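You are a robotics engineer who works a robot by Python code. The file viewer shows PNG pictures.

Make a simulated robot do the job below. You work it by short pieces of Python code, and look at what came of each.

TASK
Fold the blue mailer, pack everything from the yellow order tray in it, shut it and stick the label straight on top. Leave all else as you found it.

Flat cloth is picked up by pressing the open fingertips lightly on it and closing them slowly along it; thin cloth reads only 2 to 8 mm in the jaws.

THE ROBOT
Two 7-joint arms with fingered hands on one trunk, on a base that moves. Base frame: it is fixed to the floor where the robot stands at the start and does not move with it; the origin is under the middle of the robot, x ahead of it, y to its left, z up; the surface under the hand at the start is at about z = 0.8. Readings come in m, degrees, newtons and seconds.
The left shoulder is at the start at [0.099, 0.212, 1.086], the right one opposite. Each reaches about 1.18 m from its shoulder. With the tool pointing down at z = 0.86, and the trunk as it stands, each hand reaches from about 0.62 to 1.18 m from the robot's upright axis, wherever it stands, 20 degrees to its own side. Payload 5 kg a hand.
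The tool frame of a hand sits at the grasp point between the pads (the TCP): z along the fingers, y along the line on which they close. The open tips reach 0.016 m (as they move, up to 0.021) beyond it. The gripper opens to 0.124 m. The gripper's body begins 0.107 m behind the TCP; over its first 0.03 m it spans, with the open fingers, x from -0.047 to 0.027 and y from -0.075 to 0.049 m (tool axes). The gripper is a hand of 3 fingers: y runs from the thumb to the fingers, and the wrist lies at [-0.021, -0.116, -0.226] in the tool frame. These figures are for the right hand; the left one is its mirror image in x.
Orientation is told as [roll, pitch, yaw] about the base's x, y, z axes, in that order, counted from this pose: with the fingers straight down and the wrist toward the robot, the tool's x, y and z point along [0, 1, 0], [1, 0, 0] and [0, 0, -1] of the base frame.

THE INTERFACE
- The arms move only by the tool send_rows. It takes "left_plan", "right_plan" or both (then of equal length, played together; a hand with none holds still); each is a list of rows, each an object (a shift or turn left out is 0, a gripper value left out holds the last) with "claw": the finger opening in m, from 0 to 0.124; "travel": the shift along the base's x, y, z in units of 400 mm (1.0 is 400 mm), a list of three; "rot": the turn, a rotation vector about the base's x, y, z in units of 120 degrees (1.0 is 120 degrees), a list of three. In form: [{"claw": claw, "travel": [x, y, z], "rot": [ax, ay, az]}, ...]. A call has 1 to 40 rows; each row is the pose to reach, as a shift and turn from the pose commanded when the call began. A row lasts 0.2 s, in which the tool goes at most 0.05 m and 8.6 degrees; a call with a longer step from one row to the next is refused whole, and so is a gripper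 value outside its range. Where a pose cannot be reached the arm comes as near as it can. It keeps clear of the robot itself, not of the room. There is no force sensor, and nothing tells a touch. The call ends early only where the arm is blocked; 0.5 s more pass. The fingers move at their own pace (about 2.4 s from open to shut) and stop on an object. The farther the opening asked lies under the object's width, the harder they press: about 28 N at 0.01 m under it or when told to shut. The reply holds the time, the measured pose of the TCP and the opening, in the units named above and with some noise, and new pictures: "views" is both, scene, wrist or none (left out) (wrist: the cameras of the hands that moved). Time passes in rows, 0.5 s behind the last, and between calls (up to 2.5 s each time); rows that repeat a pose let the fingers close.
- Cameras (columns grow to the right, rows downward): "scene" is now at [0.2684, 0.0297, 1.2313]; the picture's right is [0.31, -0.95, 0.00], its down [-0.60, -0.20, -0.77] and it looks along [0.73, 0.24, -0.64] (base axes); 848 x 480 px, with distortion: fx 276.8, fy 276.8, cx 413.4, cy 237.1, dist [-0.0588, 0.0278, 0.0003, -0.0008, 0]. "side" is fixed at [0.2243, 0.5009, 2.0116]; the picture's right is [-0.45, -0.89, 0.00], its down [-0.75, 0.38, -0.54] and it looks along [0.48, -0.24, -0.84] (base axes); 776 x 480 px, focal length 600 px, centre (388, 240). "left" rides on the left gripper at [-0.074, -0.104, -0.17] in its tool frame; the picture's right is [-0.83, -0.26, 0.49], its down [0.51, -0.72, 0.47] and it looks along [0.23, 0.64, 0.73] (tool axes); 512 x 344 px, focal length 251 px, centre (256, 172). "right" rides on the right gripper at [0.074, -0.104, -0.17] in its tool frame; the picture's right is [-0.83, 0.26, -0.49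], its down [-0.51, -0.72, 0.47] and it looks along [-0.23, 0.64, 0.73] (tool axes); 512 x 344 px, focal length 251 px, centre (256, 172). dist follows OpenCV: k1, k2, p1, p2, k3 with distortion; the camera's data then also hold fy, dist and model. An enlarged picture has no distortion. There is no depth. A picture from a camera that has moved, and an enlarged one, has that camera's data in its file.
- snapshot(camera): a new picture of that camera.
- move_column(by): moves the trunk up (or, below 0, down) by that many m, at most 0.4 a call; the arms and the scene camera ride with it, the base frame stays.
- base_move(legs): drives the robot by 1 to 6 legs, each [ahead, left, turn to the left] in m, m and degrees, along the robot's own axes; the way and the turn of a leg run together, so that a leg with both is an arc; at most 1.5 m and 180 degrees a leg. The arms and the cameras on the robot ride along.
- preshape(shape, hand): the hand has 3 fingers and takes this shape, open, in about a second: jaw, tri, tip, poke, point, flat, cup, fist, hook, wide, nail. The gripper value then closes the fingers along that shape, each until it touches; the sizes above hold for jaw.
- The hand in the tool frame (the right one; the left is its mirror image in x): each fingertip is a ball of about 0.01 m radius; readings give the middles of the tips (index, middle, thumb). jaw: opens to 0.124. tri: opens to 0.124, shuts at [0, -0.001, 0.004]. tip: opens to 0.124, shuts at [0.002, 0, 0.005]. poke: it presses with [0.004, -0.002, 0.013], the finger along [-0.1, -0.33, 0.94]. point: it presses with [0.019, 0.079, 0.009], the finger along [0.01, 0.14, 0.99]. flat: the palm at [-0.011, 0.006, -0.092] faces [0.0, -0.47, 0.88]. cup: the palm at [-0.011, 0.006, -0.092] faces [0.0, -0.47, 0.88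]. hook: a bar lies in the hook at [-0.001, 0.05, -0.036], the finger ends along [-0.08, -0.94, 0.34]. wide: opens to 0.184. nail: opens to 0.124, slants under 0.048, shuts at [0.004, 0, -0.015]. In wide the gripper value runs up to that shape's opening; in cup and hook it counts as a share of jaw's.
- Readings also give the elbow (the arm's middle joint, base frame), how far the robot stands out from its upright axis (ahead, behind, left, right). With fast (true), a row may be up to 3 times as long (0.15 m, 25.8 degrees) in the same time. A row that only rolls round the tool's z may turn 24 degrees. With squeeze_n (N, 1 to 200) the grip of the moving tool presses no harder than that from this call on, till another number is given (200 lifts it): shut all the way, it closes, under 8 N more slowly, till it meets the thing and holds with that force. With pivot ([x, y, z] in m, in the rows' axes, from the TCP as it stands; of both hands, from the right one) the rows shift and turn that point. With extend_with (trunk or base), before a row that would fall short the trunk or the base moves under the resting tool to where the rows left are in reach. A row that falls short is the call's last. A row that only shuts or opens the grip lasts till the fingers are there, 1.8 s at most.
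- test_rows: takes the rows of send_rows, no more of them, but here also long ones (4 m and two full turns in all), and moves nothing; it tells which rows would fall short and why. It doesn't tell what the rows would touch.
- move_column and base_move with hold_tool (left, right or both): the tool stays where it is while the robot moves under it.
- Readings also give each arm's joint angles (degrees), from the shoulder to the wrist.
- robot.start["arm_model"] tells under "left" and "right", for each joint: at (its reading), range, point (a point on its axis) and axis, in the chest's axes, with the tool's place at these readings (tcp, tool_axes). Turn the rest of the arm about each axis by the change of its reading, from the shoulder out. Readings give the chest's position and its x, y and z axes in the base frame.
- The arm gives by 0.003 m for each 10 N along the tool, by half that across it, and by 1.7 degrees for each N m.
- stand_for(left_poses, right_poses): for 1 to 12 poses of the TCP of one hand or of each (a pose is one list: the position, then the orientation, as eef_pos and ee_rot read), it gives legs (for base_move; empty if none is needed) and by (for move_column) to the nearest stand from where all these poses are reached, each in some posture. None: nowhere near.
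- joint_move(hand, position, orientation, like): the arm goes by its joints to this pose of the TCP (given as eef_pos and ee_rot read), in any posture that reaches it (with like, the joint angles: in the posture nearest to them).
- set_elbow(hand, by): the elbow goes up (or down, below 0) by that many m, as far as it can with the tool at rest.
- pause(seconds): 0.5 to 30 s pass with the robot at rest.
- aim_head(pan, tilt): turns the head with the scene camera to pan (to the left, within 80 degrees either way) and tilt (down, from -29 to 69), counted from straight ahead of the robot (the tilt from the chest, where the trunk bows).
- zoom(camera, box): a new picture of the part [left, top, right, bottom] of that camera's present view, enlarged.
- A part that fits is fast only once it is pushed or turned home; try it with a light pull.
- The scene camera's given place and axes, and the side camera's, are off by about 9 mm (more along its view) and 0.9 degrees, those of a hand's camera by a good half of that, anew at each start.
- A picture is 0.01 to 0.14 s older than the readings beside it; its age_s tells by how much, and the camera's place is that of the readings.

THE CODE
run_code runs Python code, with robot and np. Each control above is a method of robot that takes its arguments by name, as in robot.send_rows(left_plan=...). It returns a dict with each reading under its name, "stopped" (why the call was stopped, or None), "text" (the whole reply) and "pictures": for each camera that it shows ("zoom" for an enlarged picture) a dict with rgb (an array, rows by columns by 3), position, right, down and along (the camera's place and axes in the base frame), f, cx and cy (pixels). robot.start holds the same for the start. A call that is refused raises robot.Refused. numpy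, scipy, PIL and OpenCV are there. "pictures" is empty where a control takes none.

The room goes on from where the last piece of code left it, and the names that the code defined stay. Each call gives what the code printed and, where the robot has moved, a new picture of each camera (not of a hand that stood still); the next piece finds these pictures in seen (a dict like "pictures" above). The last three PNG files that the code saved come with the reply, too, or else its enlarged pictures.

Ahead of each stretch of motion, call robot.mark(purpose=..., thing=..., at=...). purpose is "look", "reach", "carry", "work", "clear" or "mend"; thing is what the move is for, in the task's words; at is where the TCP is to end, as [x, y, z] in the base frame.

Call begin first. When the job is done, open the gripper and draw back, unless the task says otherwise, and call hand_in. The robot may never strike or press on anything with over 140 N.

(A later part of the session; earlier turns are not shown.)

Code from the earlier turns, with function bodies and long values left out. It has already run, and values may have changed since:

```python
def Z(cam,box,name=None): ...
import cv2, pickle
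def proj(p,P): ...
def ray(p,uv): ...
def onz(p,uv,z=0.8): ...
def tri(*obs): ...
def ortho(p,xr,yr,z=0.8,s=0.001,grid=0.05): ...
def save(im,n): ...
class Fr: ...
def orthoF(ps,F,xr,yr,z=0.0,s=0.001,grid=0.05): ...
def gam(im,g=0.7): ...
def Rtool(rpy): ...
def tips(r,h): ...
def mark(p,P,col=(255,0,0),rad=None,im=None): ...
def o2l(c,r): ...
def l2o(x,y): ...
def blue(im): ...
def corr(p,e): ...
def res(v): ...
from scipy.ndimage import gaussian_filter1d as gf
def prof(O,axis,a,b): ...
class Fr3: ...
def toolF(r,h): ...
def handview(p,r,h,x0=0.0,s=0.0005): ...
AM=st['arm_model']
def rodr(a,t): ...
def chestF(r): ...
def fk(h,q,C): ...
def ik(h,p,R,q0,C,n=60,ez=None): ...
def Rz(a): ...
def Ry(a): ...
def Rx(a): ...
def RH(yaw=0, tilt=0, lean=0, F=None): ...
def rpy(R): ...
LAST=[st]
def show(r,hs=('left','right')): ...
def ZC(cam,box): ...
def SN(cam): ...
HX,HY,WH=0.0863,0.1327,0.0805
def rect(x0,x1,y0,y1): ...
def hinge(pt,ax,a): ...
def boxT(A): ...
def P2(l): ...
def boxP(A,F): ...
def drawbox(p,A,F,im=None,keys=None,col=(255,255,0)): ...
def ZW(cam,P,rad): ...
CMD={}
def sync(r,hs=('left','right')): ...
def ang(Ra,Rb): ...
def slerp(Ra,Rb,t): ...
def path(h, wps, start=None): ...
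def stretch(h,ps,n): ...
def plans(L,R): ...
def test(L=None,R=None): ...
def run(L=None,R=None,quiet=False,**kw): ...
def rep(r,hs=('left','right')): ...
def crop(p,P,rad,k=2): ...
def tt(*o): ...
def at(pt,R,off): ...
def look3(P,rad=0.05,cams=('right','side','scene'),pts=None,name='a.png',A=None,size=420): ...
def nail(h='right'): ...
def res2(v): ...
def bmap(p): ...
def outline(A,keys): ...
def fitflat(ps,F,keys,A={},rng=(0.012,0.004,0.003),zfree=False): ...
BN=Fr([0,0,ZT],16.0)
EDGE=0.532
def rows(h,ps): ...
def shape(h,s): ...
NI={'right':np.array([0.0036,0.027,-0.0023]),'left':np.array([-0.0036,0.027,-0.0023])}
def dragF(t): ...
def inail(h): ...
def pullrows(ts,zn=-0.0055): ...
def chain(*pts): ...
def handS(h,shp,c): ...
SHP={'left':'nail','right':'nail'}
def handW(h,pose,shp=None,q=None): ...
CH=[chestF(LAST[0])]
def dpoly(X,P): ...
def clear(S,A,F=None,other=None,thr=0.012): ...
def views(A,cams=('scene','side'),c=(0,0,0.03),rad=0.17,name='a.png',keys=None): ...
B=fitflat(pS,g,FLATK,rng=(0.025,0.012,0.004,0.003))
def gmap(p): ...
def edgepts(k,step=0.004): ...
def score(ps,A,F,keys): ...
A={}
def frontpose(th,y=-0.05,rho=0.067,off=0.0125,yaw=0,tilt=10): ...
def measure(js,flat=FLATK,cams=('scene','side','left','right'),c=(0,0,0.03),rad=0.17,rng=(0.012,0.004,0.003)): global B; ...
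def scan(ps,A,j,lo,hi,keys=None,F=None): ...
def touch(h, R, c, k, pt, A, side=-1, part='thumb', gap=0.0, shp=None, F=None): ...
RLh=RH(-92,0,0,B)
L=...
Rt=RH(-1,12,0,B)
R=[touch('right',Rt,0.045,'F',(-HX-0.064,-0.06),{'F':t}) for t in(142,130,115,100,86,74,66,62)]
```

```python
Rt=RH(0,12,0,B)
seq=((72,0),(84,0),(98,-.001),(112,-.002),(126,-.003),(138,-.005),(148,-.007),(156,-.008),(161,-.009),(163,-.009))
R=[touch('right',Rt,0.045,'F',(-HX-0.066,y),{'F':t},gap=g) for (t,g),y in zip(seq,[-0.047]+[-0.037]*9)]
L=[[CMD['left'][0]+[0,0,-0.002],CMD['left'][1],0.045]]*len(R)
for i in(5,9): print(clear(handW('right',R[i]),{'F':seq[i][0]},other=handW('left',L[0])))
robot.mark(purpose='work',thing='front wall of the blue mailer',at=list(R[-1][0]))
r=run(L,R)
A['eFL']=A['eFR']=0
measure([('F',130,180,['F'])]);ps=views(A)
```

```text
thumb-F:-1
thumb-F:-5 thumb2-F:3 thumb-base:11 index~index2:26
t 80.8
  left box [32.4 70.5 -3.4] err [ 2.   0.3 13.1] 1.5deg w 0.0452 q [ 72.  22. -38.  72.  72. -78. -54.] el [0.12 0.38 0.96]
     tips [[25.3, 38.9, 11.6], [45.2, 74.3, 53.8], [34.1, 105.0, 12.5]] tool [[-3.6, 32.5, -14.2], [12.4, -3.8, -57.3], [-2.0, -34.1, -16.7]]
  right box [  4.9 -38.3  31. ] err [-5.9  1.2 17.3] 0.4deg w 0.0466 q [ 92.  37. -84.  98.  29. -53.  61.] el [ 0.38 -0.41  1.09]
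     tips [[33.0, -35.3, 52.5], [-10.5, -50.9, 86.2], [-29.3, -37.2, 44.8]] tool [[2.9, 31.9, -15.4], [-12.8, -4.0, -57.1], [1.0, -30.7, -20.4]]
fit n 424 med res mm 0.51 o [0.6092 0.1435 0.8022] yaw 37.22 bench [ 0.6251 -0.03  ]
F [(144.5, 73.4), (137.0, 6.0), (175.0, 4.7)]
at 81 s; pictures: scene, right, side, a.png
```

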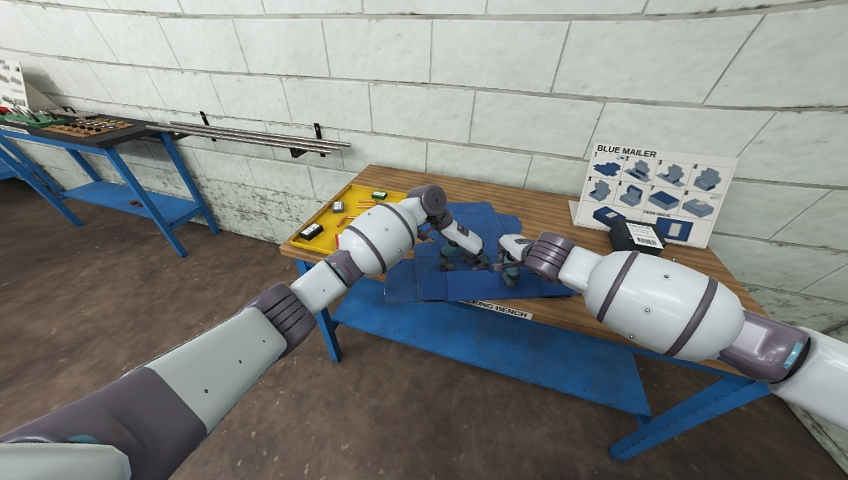

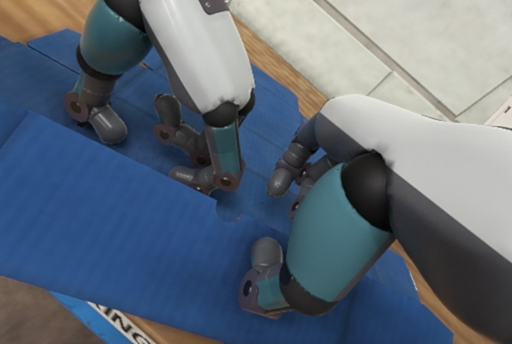

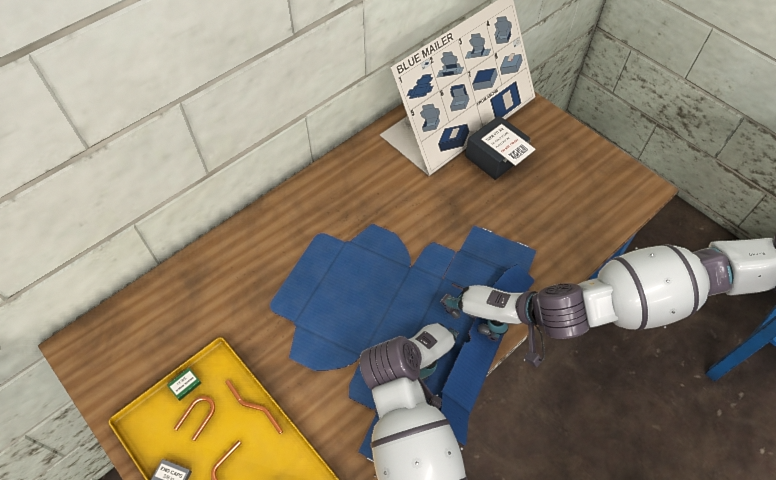

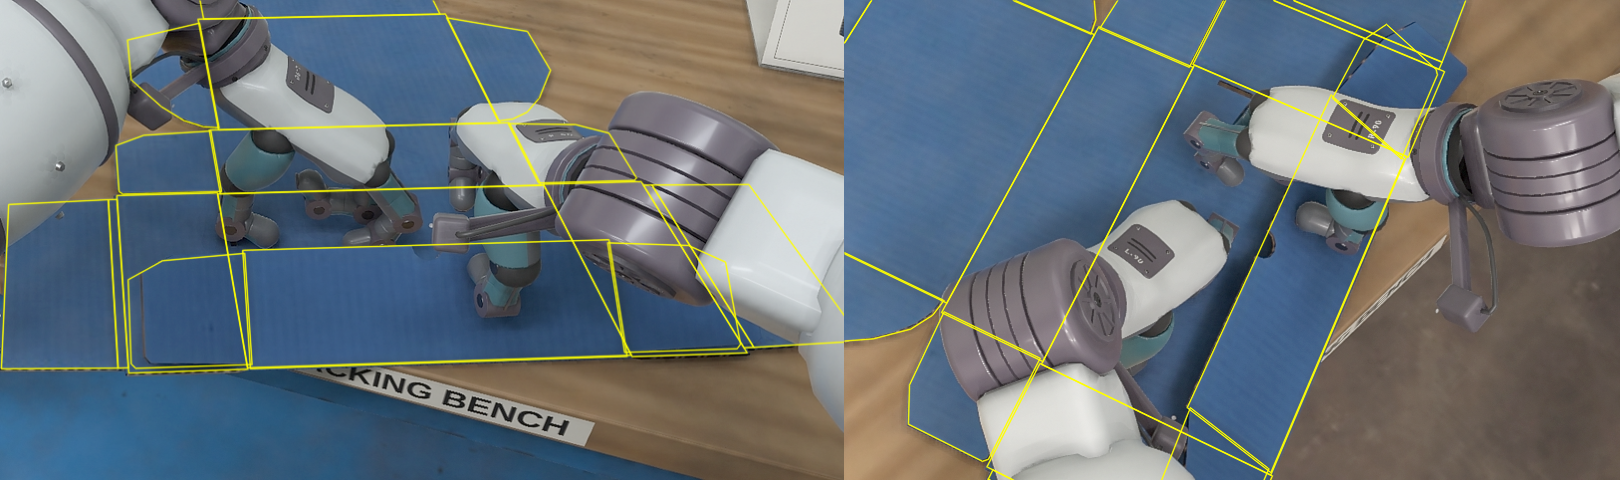

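```python
Rt=RH(-3,12,0,B)
R=[touch('right',Rt,0.045,'F',(-HX-0.06,-0.042),{'F':t},gap=g) for t,g in((146,-0.008),(141,-0.004),(137,-0.003))]
robot.mark(purpose='work',thing='front wall of the blue mailer',at=list(R[-1][0]))
r=run(None,R)
measure([('F',120,150,['F'])],flat=None)
r=robot.pause(seconds=12);rep(r)
measure([('F',120,150,['F'])],flat=None)
R=[touch('right',Rt,0.045,'F',(-HX-0.064,-0.045),{'F':t}) for t in(130,115,100,86,76,70)]
robot.mark(purpose='clear',thing='front wall of the blue mailer',at=list(R[-1][0]))
r=run(None,R)
measure([('F',50,120,['F']),('eFL',-40,20),('eFR',-40,20)]);ps=views(A)
```

```text
t 81.9
  left box [25.9 70.  -3. ] err [ 2.5  0.9 13.5] 1.3deg w 0.0453 q [ 72.  22. -38.  72.  72. -79. -54.] el [0.12 0.38 0.96]
     tips [[16.7, 39.3, 13.4], [39.1, 72.6, 54.2], [29.6, 102.8, 13.0]] tool [[-3.1, 32.3, -15.7], [12.4, -3.8, -57.3], [-2.6, -32.5, -16.7]]
  right box [-14.7 -43.7  41.8] err [0.8 2.7 2.6] 0.2deg w 0.0482 q [ 93.  39. -85. 100.  30. -52.  60.] el [ 0.38 -0.43  1.1 ]
     tips [[13.4, -42.4, 63.6], [-31.2, -55.8, 96.7], [-52.6, -36.0, 45.5]] tool [[2.9, 31.9, -15.4], [-12.8, -4.0, -57.1], [5.7, -36.6, -11.6]]
F [(138.0, 61.0)]
t 94.4
  left box [25.8 70.1 -3.1] err [ 2.4  1.  13.4] 1.2deg w 0.0454 q [ 72.  22. -38.  72.  72. -79. -54.] el [0.12 0.38 0.96]
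     tips [[16.7, 39.3, 13.3], [39.0, 72.6, 54.1], [29.5, 102.8, 12.9]] tool [[-3.1, 32.3, -15.7], [12.4, -3.8, -57.3], [-2.6, -32.5, -16.7]]
  right box [-17.1 -45.5  39.6] err [-1.6  0.8  0.4] 0.1deg w 0.0446 q [ 93.  39. -85. 100.  30. -52.  60.] el [ 0.37 -0.43  1.1 ]
     tips [[11.0, -44.1, 61.3], [-33.6, -57.6, 94.6], [-52.8, -41.1, 48.6]] tool [[2.9, 31.9, -15.4], [-12.8, -4.0, -57.1], [2.6, -33.2, -16.3]]
F [(138.0, 62.0)]
t 96.0
  left box [25.4 67.9 -4.5] err [ 2.  -1.2 12. ] 1.4deg w 0.0447 q [ 72.  22. -38.  72.  72. -78. -54.] el [0.12 0.38 0.96]
     tips [[16.1, 36.8, 10.9], [38.6, 70.6, 52.7], [29.3, 101.8, 10.8]] tool [[-3.1, 32.7, -14.6], [12.4, -3.8, -57.3], [-2.7, -33.6, -16.1]]
  right box [-83.2 -49.2  45.1] err [-0.1  0.2 -0.5] 0.2deg w 0.0453 q [ 91.  45. -85. 110.  26. -55.  63.] el [ 0.35 -0.48  1.1 ]
     tips [[-55.1, -47.9, 66.9], [-99.8, -61.2, 100.0], [-118.8, -44.0, 54.7]] tool [[2.9, 31.9, -15.4], [-12.8, -4.0, -57.1], [3.3, -33.0, -16.9]]
fit n 449 med res mm 0.54 o [0.6091 0.1436 0.8022] yaw 37.21 bench [ 0.6251 -0.0299]
F [(79.0, 61.3), (114.0, 13.3), (109.0, 9.6)]
eFL [(-10.0, 23.7), (16.0, -1.0), (-31.5, -2.6)]
eFR [(-10.0, 45.9), (-3.0, 10.5), (6.5, 5.0)]
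at 96 s; pictures: scene, right, side, a.png
```

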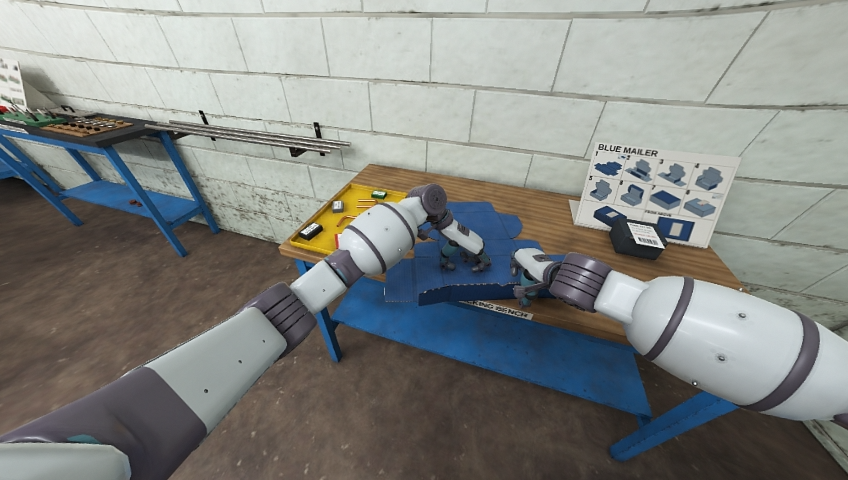

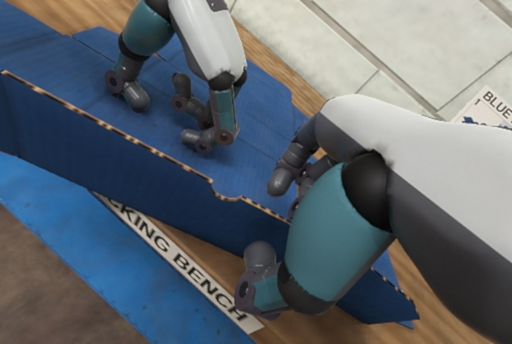

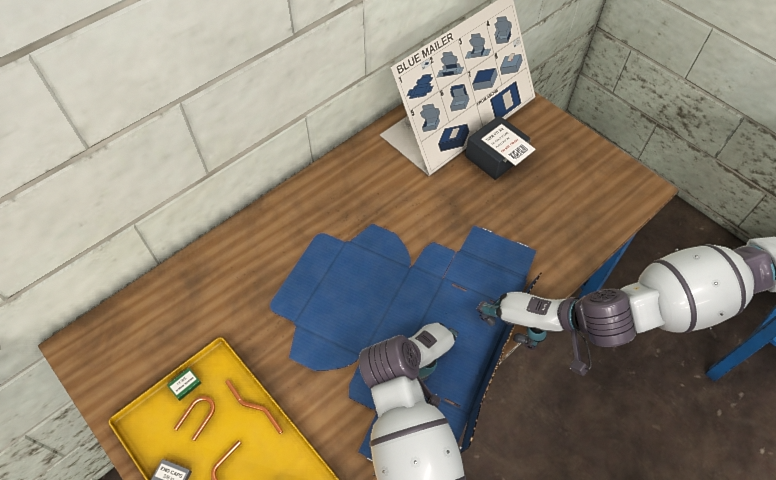

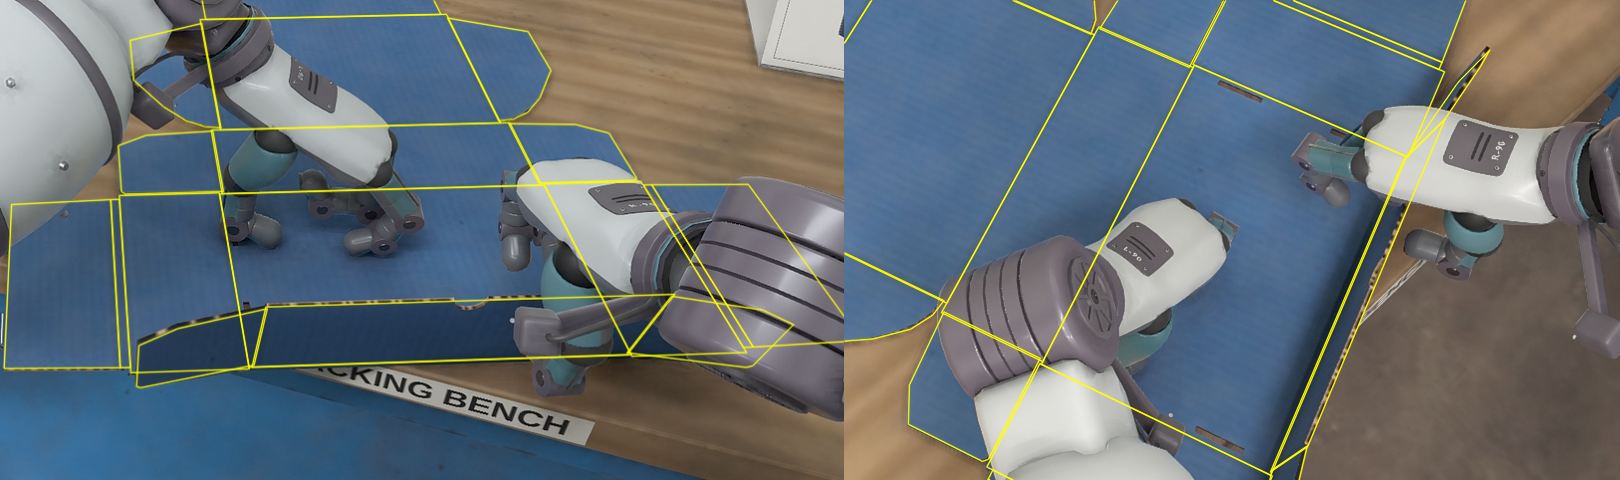

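```python
Bs=B;th0=np.radians(B.yaw-16);ax0=BN.l(B.w([0.085,0,0]));Rr=(ax0[0]-(EDGE+0.04+0.085))/np.sin(th0)
print(ax0,Rr,BN.l(dragF(1).o))
RRn=RH(-8,-8,0,B)
R=path('right',[(CMD['right'][0]+B.d([-0.005,-0.005,0.05]),None,None,0.025),(B.w([0.0,-0.2,0.11]),RH(-6,0,0,B),None,0.04),(at([0.091,-0.268,0.015],RRn,NI['right']),RRn,None,0.035),(at([0.091,-0.268,-0.0055],RRn,NI['right']),RRn,None,0.007)])
L=path('left',[(CMD['left'][0]+[0,0,0.04],None,None,0.01),(BN.w([EDGE-0.0,0.06,0.03]),RH(-88,0,0,BN),None,0.02)])
for ps in R[1::2]: print(clear(handW('right',ps),A))
for t in(0,.5,1): print(clear(handW('left',L[-1]),A,F=dragF(t)))
L=L[:4]
test(L,R)
```

```text
[0.7043 0.0009 0.    ] 0.13082262876814887 [ 0.572 -0.008  0.   ]
thumb-F:10





index-bench:3 index-iR:7 index2-bench:8 thumb-iR:9
index2-F:6 index-F:9


15 every row is in reach
left fingertips at the last pose, as now bent (base frame): [[0.6, 0.185, 0.843], [0.598, 0.225, 0.884], [0.571, 0.244, 0.843]]
right fingertips at the last pose, as now bent (base frame): [[0.849, -0.012, 0.809], [0.83, -0.041, 0.855], [0.793, -0.043, 0.82]]
at 96 s; pictures: scene, side
```

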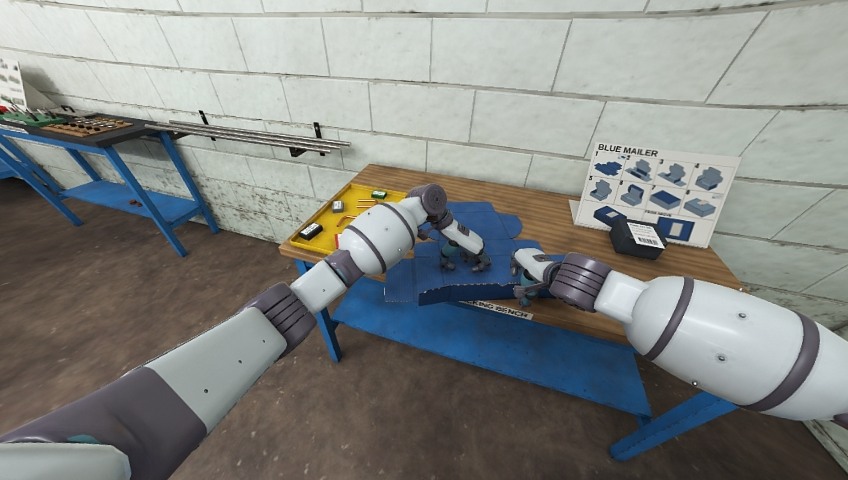

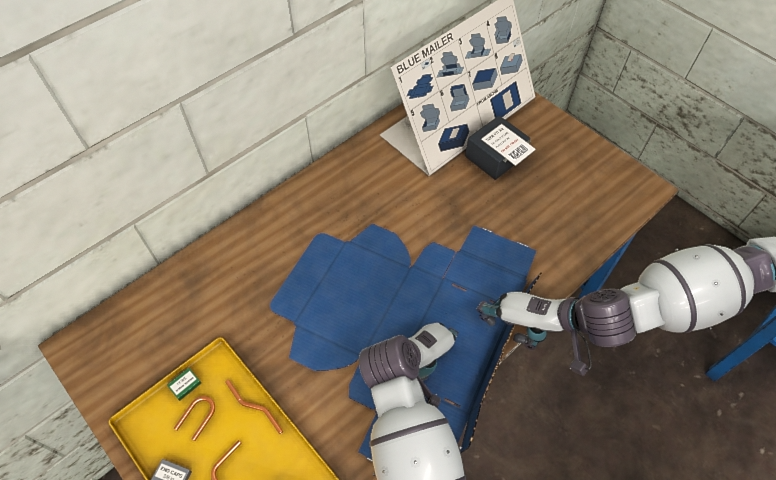

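```python
robot.mark(purpose='mend',thing='blue mailer',at=list(R[-1][0]))
L=L+[L[-1]]*(len(R)-len(L))
run(L,R,quiet=True)
def pullR(ts,x=0.080):
    out=[]
    for t in ts:
        F=dragF(t);b=RH(-8,-8,0,F);out.append([F.w([x,-0.268,-0.0055])-b@NI['right'],b,0.045])
    return out
R=pullR([0,0.04,0.12,0.22,0.33,0.44,0.55,0.65,0.72,0.75])
robot.mark(purpose='mend',thing='blue mailer',at=list(R[-1][0]))
B=dragF(0.75);print(BN.l(B.o),B.yaw);r=run(None,R)
measure([],rng=(0.025,0.012,0.004,0.003));save(np.zeros((8,8,3),np.uint8),'a.png')
```

```text
[ 0.5845 -0.0153  0.    ] 21.30179570899729
t 101.7
  left box [45.  55.9 26.1] err [2.4 1.4 2.6] 0.7deg w 0.0444 q [ 74.  22. -37.  75.  72. -81. -51.] el [0.13 0.39 0.97]
     tips [[45.3, 23.7, 40.0], [57.3, 61.4, 83.3], [39.8, 88.4, 42.0]] tool [[-2.6, 32.2, -13.6], [12.4, -3.8, -57.3], [-2.5, -32.7, -16.2]]
  right box [  55.3 -266.1   -3.6] err [2.6 1.7 0.4] 0.4deg w 0.045 q [ 98.  44. -87.  84.  55. -58.  52.] el [ 0.37 -0.46  1.13]
     tips [[89.1, -268.0, 7.3], [57.2, -279.6, 53.4], [25.7, -258.6, 17.6]] tool [[2.9, 31.9, -15.4], [-12.8, -4.0, -57.1], [3.3, -33.0, -16.9]]
fit n 496 med res mm 0.49 o [0.5635 0.14   0.8022] yaw 22.30 bench [ 0.5803 -0.0208]
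at 102 s; pictures: scene, right, left, side, a.png
```

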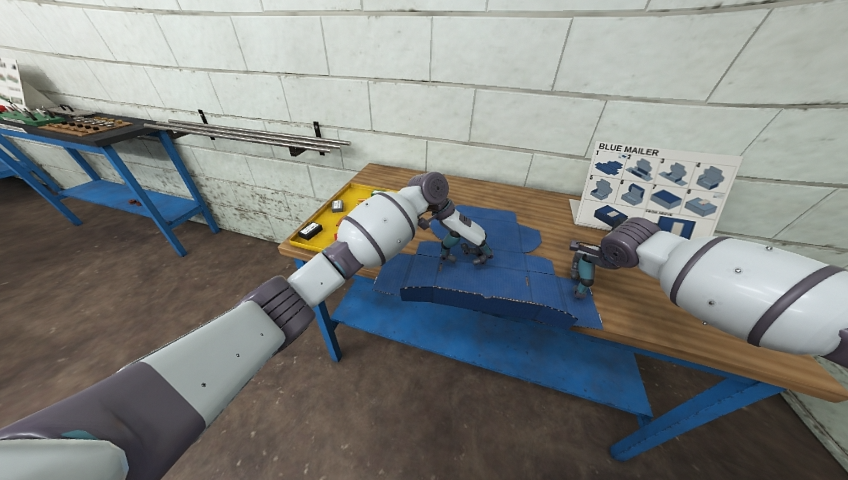

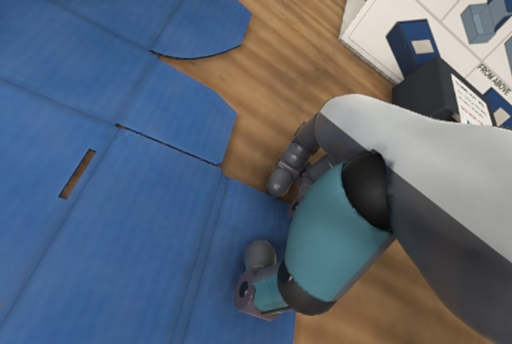

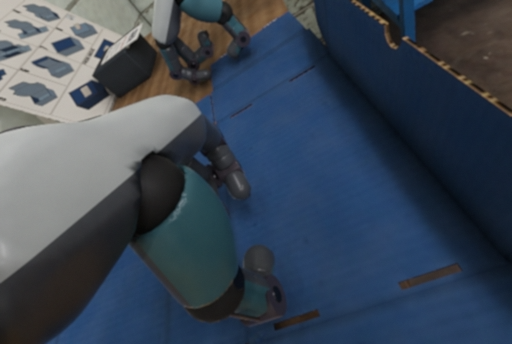

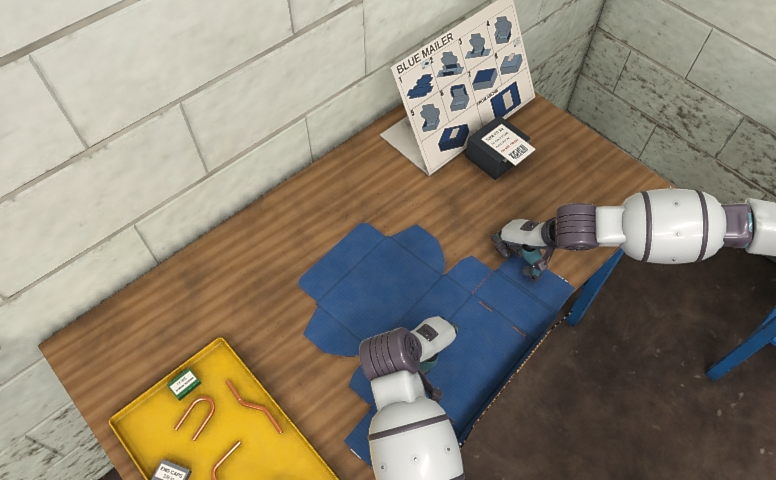

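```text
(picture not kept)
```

```python
p0,R_,c=CMD['right']
R=[[p0+BN.d([-d,-d*0.04,0]),Rz(-d*170)@R_,c] for d in(0.005,0.012,0.02,0.025,0.027)]
robot.mark(purpose='mend',thing='blue mailer',at=list(R[-1][0]))
B=Fr(BN.w([0.567,-0.017,0]),17.6);r=run(None,R)
measure([]);save(np.zeros((8,8,3),np.uint8),'a.png')
Fr3.d=lambda s,v:np.array(v,float)@s.R.T
def tiltF(a):
    Rm=BN.R@Ry(-a)@BN.R.T;e=BN.w([EDGE,0,-0.0022]);return Fr3(e+Rm@(B.o-e),Rm@B.R)
def RZY(z,y,F=None):
    z=np.array(z,float);z/=np.linalg.norm(z);y=np.array(y,float);y-=z*(y@z);y/=np.linalg.norm(y)
    return (F or B).R@np.stack([np.cross(y,z),y,z],1)
def RK(roll,slope,psi=0):
    a=np.radians([roll,slope,psi]);return RZY([-np.sin(a[2])*np.cos(a[1]),np.cos(a[2])*np.cos(a[1]),-np.sin(a[1])],[np.cos(a[0]),0,-np.sin(a[0])])
def ikbest(h,ps,C,seeds=12):
    out=[];rg=AM[h]['rg'];rs=np.random.RandomState(0)
    for i in range(seeds):
        q0=np.array(LAST[0][h+'_joint angles'],float)
        if i: q0[4:]=rs.uniform(rg[4:,0],rg[4:,1])
        q,e,pts=ik(h,ps[0],ps[1],q0,C)
        if e<0.002 and not any(np.abs(q-o).max()<25 for o in out): out.append(q)
    return [np.round(q).astype(int).tolist() for q in out]
CH[0]=chestF(LAST[0])
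def fingers_at(pt,Rt,c,F=None):
    g=c/2+0.0103;return [(F or B).w(pt)-Rt@np.array([-0.004,g,0.0045]),Rt,c]
for roll,slope,psi in((35,12,0),(45,10,-15),(55,10,-15),(45,10,-30)):
    ps=fingers_at([0.20,-0.105,0.024],RK(roll,slope,psi),0.07)
    q,e,_=ik('right',ps[0],ps[1],LAST[0]['right_joint angles'],CH[0],n=100)
    print(roll,slope,psi,np.round(q),'%.3f'%e,clear(handW('right',ps,'jaw',q),{'F':79},F=tiltF(16)))
```

```text
t 103.1
  left box [58.9 59.8 26. ] err [2.4 1.5 2.5] 0.7deg w 0.0444 q [ 74.  22. -37.  75.  72. -81. -51.] el [0.13 0.39 0.97]
     tips [[61.3, 27.8, 39.9], [70.8, 66.1, 83.2], [51.6, 92.0, 41.9]] tool [[-2.6, 32.2, -13.6], [12.4, -3.8, -57.3], [-2.5, -32.7, -16.2]]
  right box [  62.4 -262.8   -2.2] err [2.1 0.1 1.8] 0.4deg w 0.0447 q [ 98.  46. -88.  89.  51. -61.  60.] el [ 0.36 -0.48  1.13]
     tips [[96.0, -265.2, 7.3], [64.1, -276.2, 54.9], [32.8, -255.1, 19.0]] tool [[2.7, 32.0, -13.9], [-12.8, -4.0, -57.1], [3.3, -33.0, -16.9]]
fit n 488 med res mm 0.49 o [0.5527 0.1405 0.8022] yaw 18.52 bench [ 0.57   -0.0173]
35 12 0 [ 75.  29. -49.  62.  99. -45.  53.] 0.000 palm-eKR:-0 mid-bench:7 mid2-bench:7 index2-dR:9 palm-dR:10 thumb2-eKR:11
45 10 -15 [ 79.  35. -62.  73.  84. -32.  94.] 0.000 palm-eKR:-17 mid-bench:7 mid2-bench:7
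55 10 -15 [ 81.  34. -61.  70.  86. -40. 100.] 0.000 palm-eKR:-17 mid-bench:8 mid2-bench:8
45 10 -30 [ 63.  24. -35.  81.  44. -46. 118.] 0.000 palm-eKR:-18 index2-eKR:-1 mid-bench:7 mid2-bench:7 mid2-eKR:8 index2-dR:12
at 103 s; pictures: scene, right, side, a.png
```

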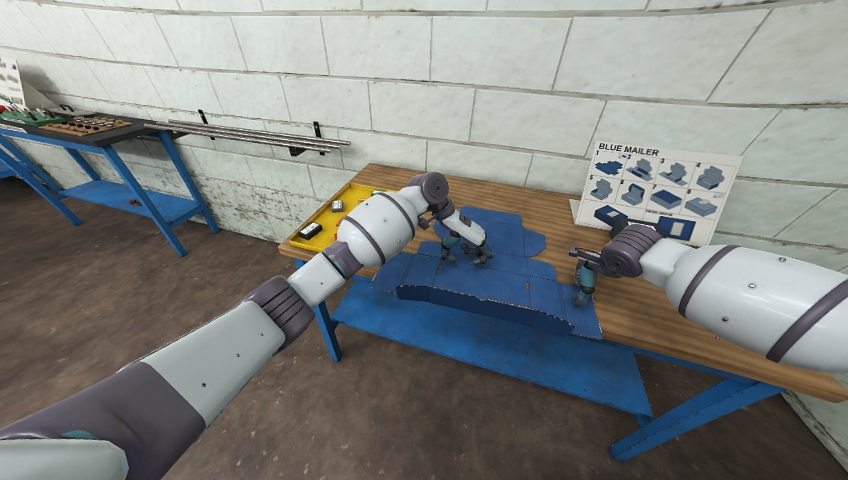

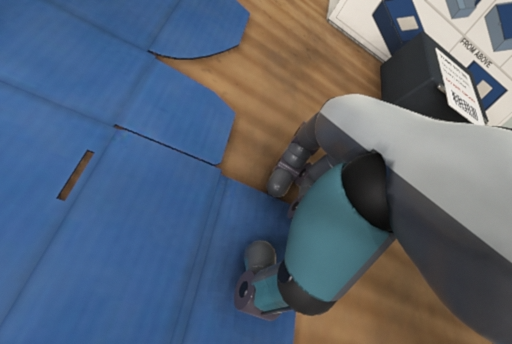

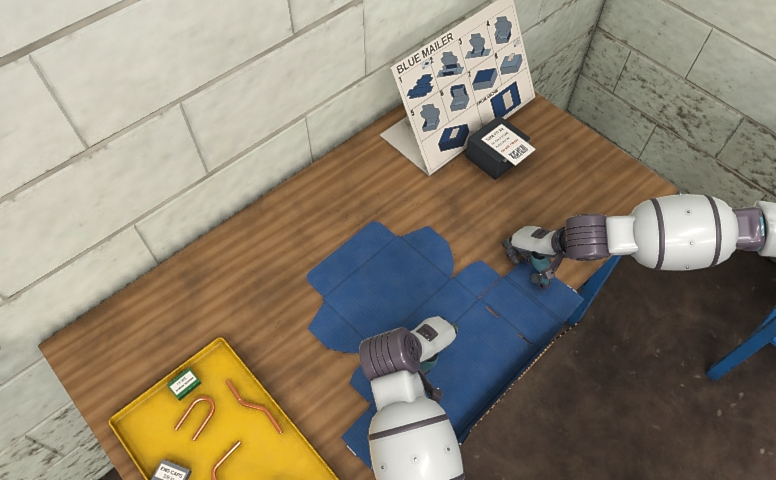

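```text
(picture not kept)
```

```python
from scipy.optimize import minimize
sync(LAST[0],['left'])
def alld(S,A,F,other=None,skip=()):
    BP=boxP(A,F);D=[]
    for k,v in S.items():
        for n,P in BP.items():
            if (k,n) in skip: continue
            if np.linalg.norm(v[:,:3].mean(0)-P.mean(0))>0.3: D.append(0.1);continue
            D.append((dpoly(v[:,:3],P)-v[:,3]).min()-0.001)
        X=BN.l(v[:,:3]);D.append((np.hypot(np.maximum(0,EDGE-X[:,0]),np.maximum(0,X[:,2]+0.0022))-v[:,3]).min()+0.005)
        if other is not None: D.append((np.linalg.norm(v[:,None,:3]-other[None,:,:3],axis=2)-v[:,None,3]-other[None,:,3]).min()-0.012)
    return np.array(D)
def kpose(A,x,F=None,rl=0.028,y=-0.108,gap=0.0):
    Rt=RK(*x[:3]);return touch('right',Rt,x[3],'lid',(0.1663+rl,y),A,part='index',shp='jaw',F=F,gap=gap)
F16=tiltF(16)
for x in((35,12,5,0.07),(30,12,10,0.07),(30,14,5,0.05),(40,12,10,0.07),(25,12,10,0.09)):
    for rl,y in((0.035,-0.112),(0.045,-0.112)):
        ps=kpose({},x,F=F16,rl=rl,y=y,gap=0.012);q,e,_=ik('right',ps[0],ps[1],[75,29,-49,62,99,-45,53],CH[0])
        print(x,rl,np.round(q),'%.3f'%e,clear(handW('right',ps,'jaw',q),{'F':79},F=F16,thr=0.02))
print()
for K,x in((25,(35,12,10,0.07)),(45,(25,14,10,0.07)),(65,(15,16,10,0.07)),(85,(5,18,10,0.07)),(105,(-5,20,10,0.07)),(120,(-15,20,10,0.07)),(135,(-30,20,10,0.07))):
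    Aa={'F':79,'K':K,'lid':K*0.12};ps=kpose(Aa,x,rl=0.035,y=-0.112);q,e,_=ik('right',ps[0],ps[1],q,CH[0])
    print(K,np.round(q),'%.3f'%e,clear(handW('right',ps,'jaw',q),Aa,thr=0.02))
print()
for lean,yaw,xh in((0,-90,0.005),(20,-90,0.005),(25,-80,0.005),(30,-80,0.0)):
    Rt=RH(yaw,0,lean,B);ps=[B.w([xh,0.07,0.0]),Rt,0.045];q,e,_=ik('left',ps[0],ps[1],LAST[0]['left_joint angles'],CH[0])
    for K in(90,100,110): print(lean,yaw,K,np.round(q),clear(handW('left',ps,q=q),{'F':79,'K':K,'lid':12},thr=0.01))
```

```text
(35, 12, 5, 0.07) 0.035 [ 75.  28. -42.  60.  98. -54.  48.] 0.000 index2-dR:2 index-lid:13 palm-eKR:14 index-dR:14 palm-dR:15 index2-lid:16 mid-bench:17
(35, 12, 5, 0.07) 0.045 [ 76.  27. -42.  57.  98. -54.  47.] 0.000 index2-dR:0 palm-dR:10 index-lid:13 index-dR:14 index2-lid:16 mid-bench:19 mid2-dR:20
(30, 12, 10, 0.07) 0.035 [ 76.  25. -39.  53. 101. -59.  36.] 0.000 index2-dR:2 palm-dR:11 index-lid:13 index-dR:14 index2-lid:16 mid-bench:16 mid2-bench:17
(30, 12, 10, 0.07) 0.045 [ 77.  24. -39.  51. 101. -60.  35.] 0.000 index2-dR:0 palm-dR:6 index-lid:13 index-dR:14 index2-lid:16 mid-bench:19 mid2-bench:19
(30, 14, 5, 0.05) 0.035 [ 75.  27. -41.  58.  98. -52.  41.] 0.000 index2-dR:4 thumb-K:9 thumb-eKR:11 palm-dR:11 thumb2-eKR:12 thumb2-K:12 index-lid:13
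(30, 14, 5, 0.05) 0.045 [ 76.  26. -41.  55.  98. -53.  40.] 0.000 index2-dR:2 palm-dR:6 thumb-K:9 thumb-eKR:11 thumb-lid:11 thumb2-eKR:12 thumb2-K:12
(40, 12, 10, 0.07) 0.035 [ 79.  26. -44.  53.  99. -62.  48.] 0.000 index2-dR:3 palm-dR:10 index-lid:13 index-dR:14 index2-lid:16 mid-bench:18 mid2-bench:18
(40, 12, 10, 0.07) 0.045 [ 80.  25. -44.  50. 100. -62.  46.] 0.000 index2-dR:1 palm-dR:5 index-lid:13 index-dR:14 index2-lid:16 mid2-dR:19
(25, 12, 10, 0.09) 0.035 [ 73.  25. -36.  56. 102. -58.  31.] 0.000 index2-dR:-1 index-lid:13 index-dR:13 index2-lid:15 mid-bench:15 palm-dR:16 mid2-bench:16
(25, 12, 10, 0.09) 0.045 [ 74.  24. -36.  53. 102. -59.  30.] 0.000 index2-dR:-4 palm-dR:11 index-lid:13 index-dR:13 index2-lid:15 mid-bench:18 mid2-dR:18

25 [ 75.  24. -37.  54.  96. -62.  42.] 0.000 index2-dR:-6 index-lid:1 index-dR:3 index2-lid:6 palm-dR:9 mid2-dR:10 mid-lid:12
45 [ 71.  27. -32.  64.  94. -60.  38.] 0.000 index2-dR:-1 index-lid:1 index-dR:4 palm-dR:4 mid-lid:7 mid-dR:7 index2-lid:8
65 [ 65.  28. -27.  73.  94. -58.  33.] 0.000 index-lid:1 mid-lid:2 mid-dR:2 palm-dR:4 index-dR:4 mid-K:6 index2-dR:7
85 [ 59.  29. -22.  80.  94. -58.  25.] 0.000 mid-lid:-3 mid-dR:-3 index-lid:1 mid-K:3 index-dR:4 mid2-dR:6 mid-eKR:7
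105 [ 53.  28. -17.  86.  95. -58.  14.] 0.000 mid-lid:-8 mid-dR:-8 index-lid:1 mid-K:3 mid2-dR:3 index-dR:4 mid-eKR:7
120 [ 48.  25. -11.  86.  99. -61.  -0.] 0.000 mid-lid:-10 mid-dR:-9 mid2-dR:1 index-lid:1 mid-K:3 index-dR:4 mid-eKR:6
135 [ 46.  19.  -4.  80. 105. -69. -22.] 0.000 mid-lid:-11 mid-dR:-7 wrist-bench:-1 mid2-dR:0 index-lid:1 mid-K:3 mid2-lid:4

0 -90 90 [ 74.  30. -47.  81.  81. -77. -54.] wrist-dL:-35 index-base:1 thumb-base:3 index-bench:4 thumb-bench:6
0 -90 100 [ 74.  30. -47.  81.  81. -77. -54.] wrist-dL:-40 palm-dL:-11 wrist-lid:-8 palm-lid:-8 fore-dL:-7 index-base:1 thumb-base:3
0 -90 110 [ 74.  30. -47.  81.  81. -77. -54.] palm-dL:-21 palm-lid:-21 wrist-dL:-13 fore-dL:-11 cam-dL:-8 index-base:1 thumb-base:3
20 -90 90 [ 64.  32. -41.  95.  65. -67. -58.] index-base:-0 thumb-base:2 index-bench:3 thumb-bench:5 index2-base:7 thumb2-base:9 thumb-oL:10
20 -90 100 [ 64.  32. -41.  95.  65. -67. -58.] wrist-dL:-1 index-base:-0 thumb-base:2 index-bench:3 thumb-bench:5 index2-base:7 thumb2-base:9
20 -90 110 [ 64.  32. -41.  95.  65. -67. -58.] wrist-dL:-19 index-base:-0 thumb-base:2 wrist-lid:2 index-bench:3 thumb-bench:5 palm-dL:7
25 -80 90 [ 60.  33. -41. 101.  52. -62. -45.] index-base:-1 thumb-base:1 index-bench:2 thumb-bench:4 index2-base:6 thumb2-base:8 index2-bench:10
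25 -80 100 [ 60.  33. -41. 101.  52. -62. -45.] index-base:-1 thumb-base:1 index-bench:2 thumb-bench:4 index2-base:6 thumb2-base:8 index2-bench:10
25 -80 110 [ 60.  33. -41. 101.  52. -62. -45.] index-base:-1 thumb-base:1 index-bench:2 thumb-bench:4 wrist-dL:5 index2-base:6 thumb2-base:8
30 -80 90 [ 58.  33. -40. 104.  47. -59. -45.] index-base:-1 thumb-base:1 index-bench:2 thumb-bench:4 index2-base:5 thumb2-base:7 index2-bench:8
30 -80 100 [ 58.  33. -40. 104.  47. -59. -45.] index-base:-1 thumb-base:1 index-bench:2 thumb-bench:4 index2-base:5 thumb2-base:7 index2-bench:8
30 -80 110 [ 58.  33. -40. 104.  47. -59. -45.] index-base:-1 thumb-base:1 index-bench:2 thumb-bench:4 index2-base:5 thumb2-base:7 index2-bench:8
at 103 s; pictures: none, as the robot has not moved
```

```python
def touch(h,R,c,k,pt,A,side=-1,part='thumb',gap=0.0,shp=None,F=None):
    F=F or B;T=boxT(A)[k];n=F.d(T[:3,2])*side;P=F.w(T[:3,:3]@np.array([pt[0],pt[1],-0.001])+T[:3,3])
    H=handS(h,shp or SHP[h],c);S=np.vstack([H[p] for p in part.split('+')]);X=S[:,:3]@R.T;low=((X-X[0])@n-S[:,3]).min()
    return [P+n*(0.001+gap-low)-X[0],R,c]
def kpose(A,x,F=None,rl=0.033,y=-0.11,gap=0.0):
    return touch('right',RK(*x[:3]),x[3],'lid',(0.1663+rl,y),A,part='index+mid',shp='jaw',F=F,gap=gap)
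pin=kpose({},(35,10,5,0.07),F=F16,gap=0.018);pre=[pin[0]+B.d([0.01,-0.125,0.012]),pin[1],0.07]
robot.mark(purpose='reach',thing='back wall of the blue mailer',at=list(pre[0]))
R1=path('right',[(CMD['right'][0]+B.d([0.006,0,0.03]),None,None,0.015),(B.w([0.12,-0.27,0.08]),slerp(CMD['right'][1],pin[1],0.4),0.07,0.03)])
R2=path('right',[(pre[0]+B.d([0,-0.01,0.035]),pin[1],0.07,0.03),(pre[0],None,None,0.015)],start=R1[-1])
q=LAST[0]['right_joint angles']
for ps in (R1+R2)[::3]+[pre,pin]:
    q,e,pts=ik('right',ps[0],ps[1],q,CH[0]);print(np.round(q),np.round(BN.l(pts[5]),2),clear(handW('right',ps,'jaw',q),{'F':79},F=F16,thr=0.02))
RLh=RH(-92,0,0,B)
L=path('left',[(B.w([-0.060,0.06,0.012]),RLh,None,0.025),(B.w([-0.066,0.06,-0.002]),RLh,None,0.007)])
print(clear(handW('left',L[-1],q=LAST[0]['left_joint angles']),{'F':79}))
test(L,R1+R2)
```

```text
[ 95.  46. -84.  89.  51. -64.  59.] [ 0.55 -0.29  0.25] thumb-iR:-11 index-bench:-10 mid-bench:-10 thumb2-iR:-4 thumb-bench:-1 index2-bench:7 mid2-bench:7
[ 95.  46. -79.  87.  57. -64.  55.] [ 0.57 -0.31  0.28] thumb-iR:3 mid-bench:14 index-bench:16 mid-iR:17
[ 93.  45. -71.  76.  76. -60.  48.] [ 0.62 -0.38  0.29] 
[ 89.  42. -62.  65.  92. -59.  42.] [ 0.65 -0.43  0.27] 
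[ 82.  37. -48.  56. 102. -62.  39.] [ 0.66 -0.47  0.23] 
[ 78.  31. -35.  49. 103. -65.  38.] [ 0.67 -0.48  0.18] 
[ 76.  28. -30.  47.  99. -66.  36.] [ 0.67 -0.48  0.16] 
[ 71.  24. -32.  58.  92. -58.  47.] [ 0.65 -0.35  0.15] palm-eKR:9 mid-bench:10 mid2-bench:10 index2-dR:10 thumb2-eKR:13 palm-dR:17 index-lid:19
index-base:-1 thumb-base:1 index-F:6 index2-F:6 index2-base:8 thumb2-base:9 thumb-F:10
18 every row is in reach
left fingertips at the last pose, as now bent (base frame): [[0.478, 0.144, 0.813], [0.483, 0.184, 0.856], [0.459, 0.207, 0.815]]
right fingertips at the last pose, as now bent (base frame): [[0.817, -0.038, 0.858], [0.798, -0.091, 0.874], [0.767, -0.056, 0.896]]
at 103 s; pictures: scene, side
```

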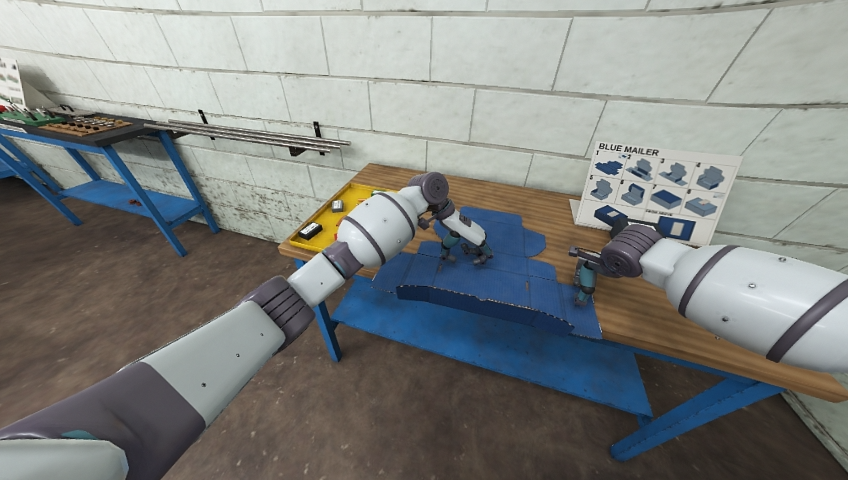

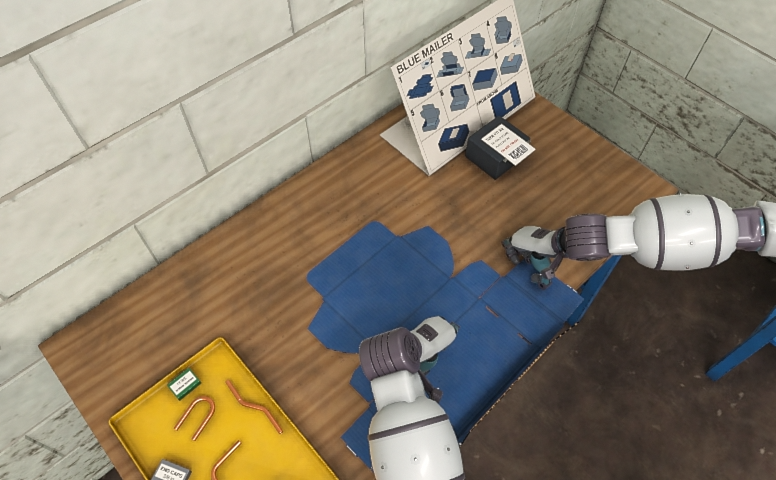

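```python
run(L[:len(L)-2],R1,quiet=True);shape('right','jaw');SHP['right']='jaw'
R2=path('right',[(pre[0]+B.d([0,-0.01,0.035]),pin[1],0.07,0.03),(pre[0],None,None,0.015)])
L=path('left',[(B.w([-0.066,0.06,-0.002]),RLh,None,0.007),(B.w([-0.065,0.06,-0.0135]),RLh,None,0.002)])
robot.mark(purpose='work',thing='blue mailer',at=list(L[-1][0]))
r=run(L,R2)
def scantilt(lo=0,hi=30,keys=('base','oR','iR','eKR','K','F')):
    ps=[ZW(k,B.w([0.1,-0.05,0.03]),0.22) for k in('scene','side')]+[SN('right'),SN('left')]
    xs=np.arange(lo,hi,0.25);s=gf(np.array([score(ps,{'F':79},tiltF(x),keys) for x in xs]),2);i=np.argmax(s);print('tilt',xs[i],s[i]-np.median(s));return xs[i],ps
tl_,ps=scantilt();Ft=tiltF(tl_);A2={'F':79}
scan(ps,A2,'K',-20,10,['lid','dR','dL','tuck'],F=Ft)
save(np.hstack([drawbox(ps[0],A2,Ft),cv2.resize(drawbox(ps[2],A2,Ft),(718,482))]),'a.png')
```

```text
right jaw None 0.1153 [[7.7, 67.9, 5.0], [-16.6, 67.2, 4.3], [0.7, -71.8, 2.7]]
t 109.4
  left box [-64.6  61.2 -13.5] err [ 0.4  1.2 -0. ] 0.4deg w 0.0447 q [ 63.  29. -38.  92.  74. -82. -52.] el [0.04 0.42 0.92]
     tips [[-68.5, 28.0, 1.4], [-52.0, 65.0, 43.8], [-66.0, 94.1, 2.5]] tool [[-2.9, 33.4, -14.7], [12.4, -3.8, -57.3], [-2.5, -32.7, -16.2]]
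  right box [ 166.  -239.    68.7] err [-0.2  0.7 -0.6] 0.2deg w 0.077 q [ 83.  34. -55.  46. 122. -58.  32.] el [ 0.36 -0.41  1.04]
     tips [[215.6, -232.9, 42.0], [193.7, -238.4, 29.7], [128.0, -233.5, 94.2]] tool [[7.5, 55.8, 6.2], [-15.8, 44.9, 4.8], [0.2, -45.9, 4.3]]
tilt 15.25 262.2959507759557
K [(-1.5, 343.5), (-13.5, -45.5)]
at 110 s; pictures: scene, right, left, side, a.png
```

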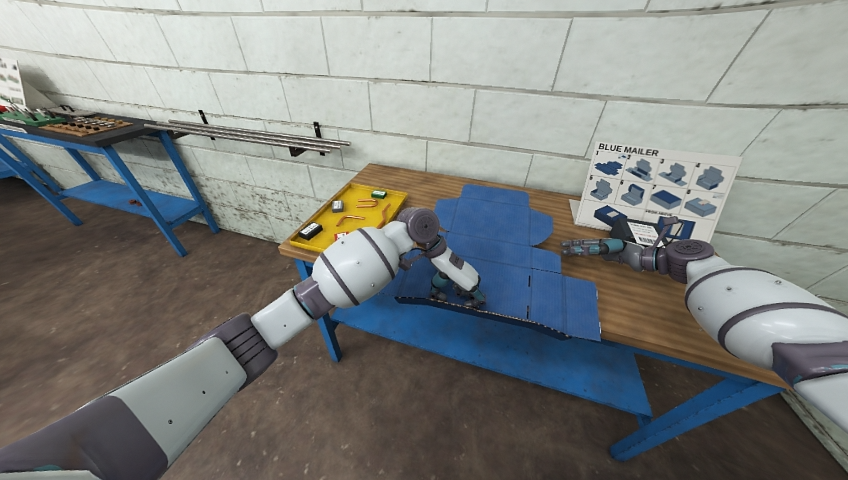

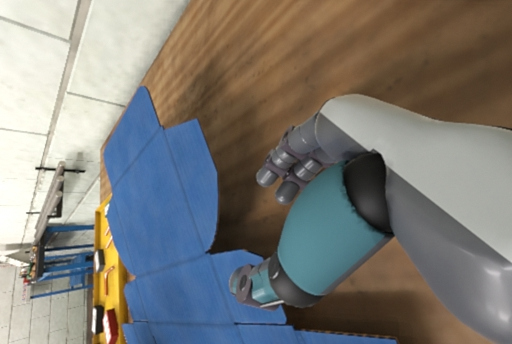

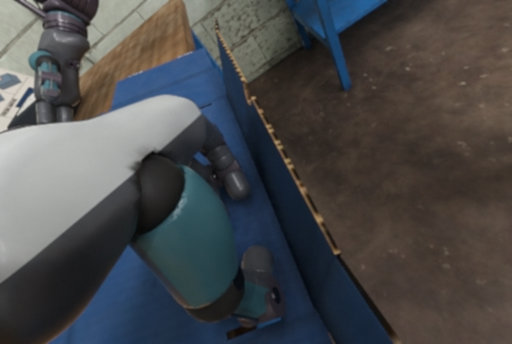

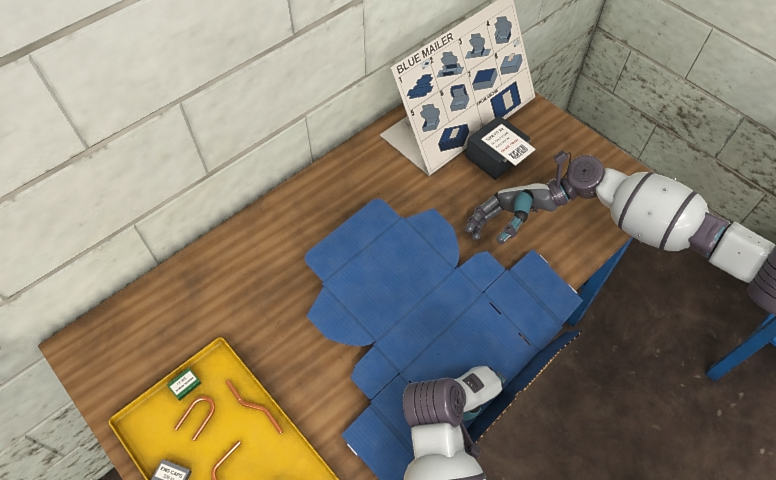

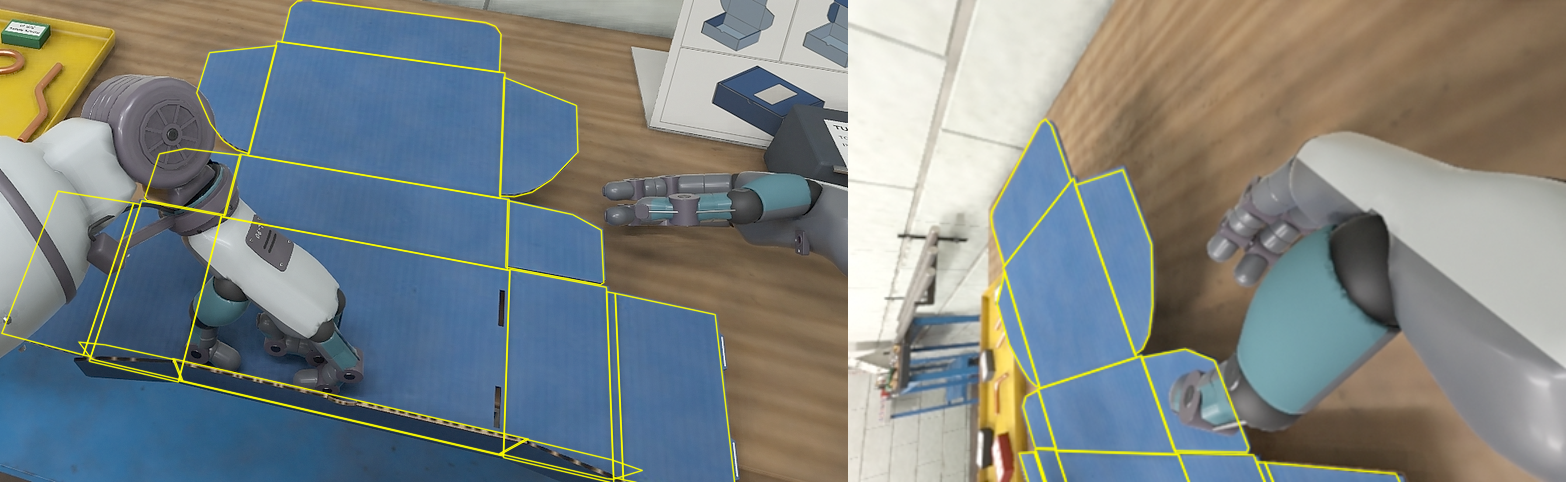

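```python
pin=kpose(A2,(35,10,5,0.07),F=Ft,gap=0.015)
R=path('right',[(pin[0]+B.d([0.008,-0.10,0.002]),None,None,0.02),(pin[0],None,None,0.02)])
for ps in R[1::2]+[pin]: print(clear(handW('right',ps,'jaw',LAST[0]['right_joint angles']),A2,F=Ft))
robot.mark(purpose='reach',thing='back wall of the blue mailer',at=list(pin[0]))
run(None,R,quiet=True)
RLh=RH(-83,0,27,B)
hl=touch('left',RLh,0.045,'base',(0.008,0.095),{},side=1,part='thumb+index')
print(B.l(hl[0]))
L=path('left',[(B.w([-0.064,0.06,-0.004]),None,None,0.003),(B.w([-0.055,0.06,0.012]),None,None,0.012),(hl[0]+[0,0,0.02],RLh,None,0.02),(hl[0]+[0,0,-0.012],None,None,0.006)])
robot.mark(purpose='work',thing='blue mailer',at=list(L[-1][0]))
r=run(L)
A.update(F=79,eFL=-10,eFR=-10,K=15,lid=0)
measure([('K',0,40,['K','eKR','eKL']),('lid',-15,25,['lid','tuck']),('dR',-15,25)],flat=['oL','oR','iL','iR'],c=(0.12,-0.03,0.03),rad=0.2);ps=views(A,c=(0.1,0,0.03),rad=0.2)
```

```text
mid-bench:9 mid2-bench:9
mid-bench:8 mid2-bench:8
mid-bench:8 mid2-bench:8
mid-bench:7 mid2-bench:7 index2-dR:7 palm-eKR:8
mid-bench:7 mid2-bench:7 index2-dR:7 palm-eKR:8
[ 0.0219  0.0637 -0.    ]
t 115.5
  left box [24.4 62.7  0.4] err [ 2.6 -0.9 12.4] 1.2deg w 0.0458 q [ 59.  29. -37.  98.  52. -62. -52.] el [0.02 0.42 0.91]
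     tips [[18.8, 30.3, 12.9], [8.7, 65.4, 56.9], [11.1, 93.6, 13.6]] tool [[-3.3, 31.6, -15.2], [12.4, -3.8, -57.3], [-1.8, -32.1, -16.4]]
  right box [ 152.3 -114.5   54.3] err [-3.7  0.2  0.3] 0.3deg w 0.0708 q [ 81.  32. -60.  58. 117. -46.  42.] el [ 0.35 -0.39  1.02]
     tips [[194.3, -109.8, 33.9], [178.6, -114.5, 15.1], [114.3, -108.9, 79.9]] tool [[8.1, 46.0, 4.5], [-16.7, 44.0, 4.3], [0.2, -45.9, 4.3]]
fit n 134 med res mm 0.36 o [0.5516 0.1403 0.8022] yaw 18.64 bench [ 0.5689 -0.0171]
K [(21.0, 50.4)]
lid [(3.5, 141.9), (18.5, -0.7)]
dR [(12.0, 53.2), (-11.5, -18.3), (-4.0, -19.3)]
at 115 s; pictures: scene, right, left, side, a.png
```

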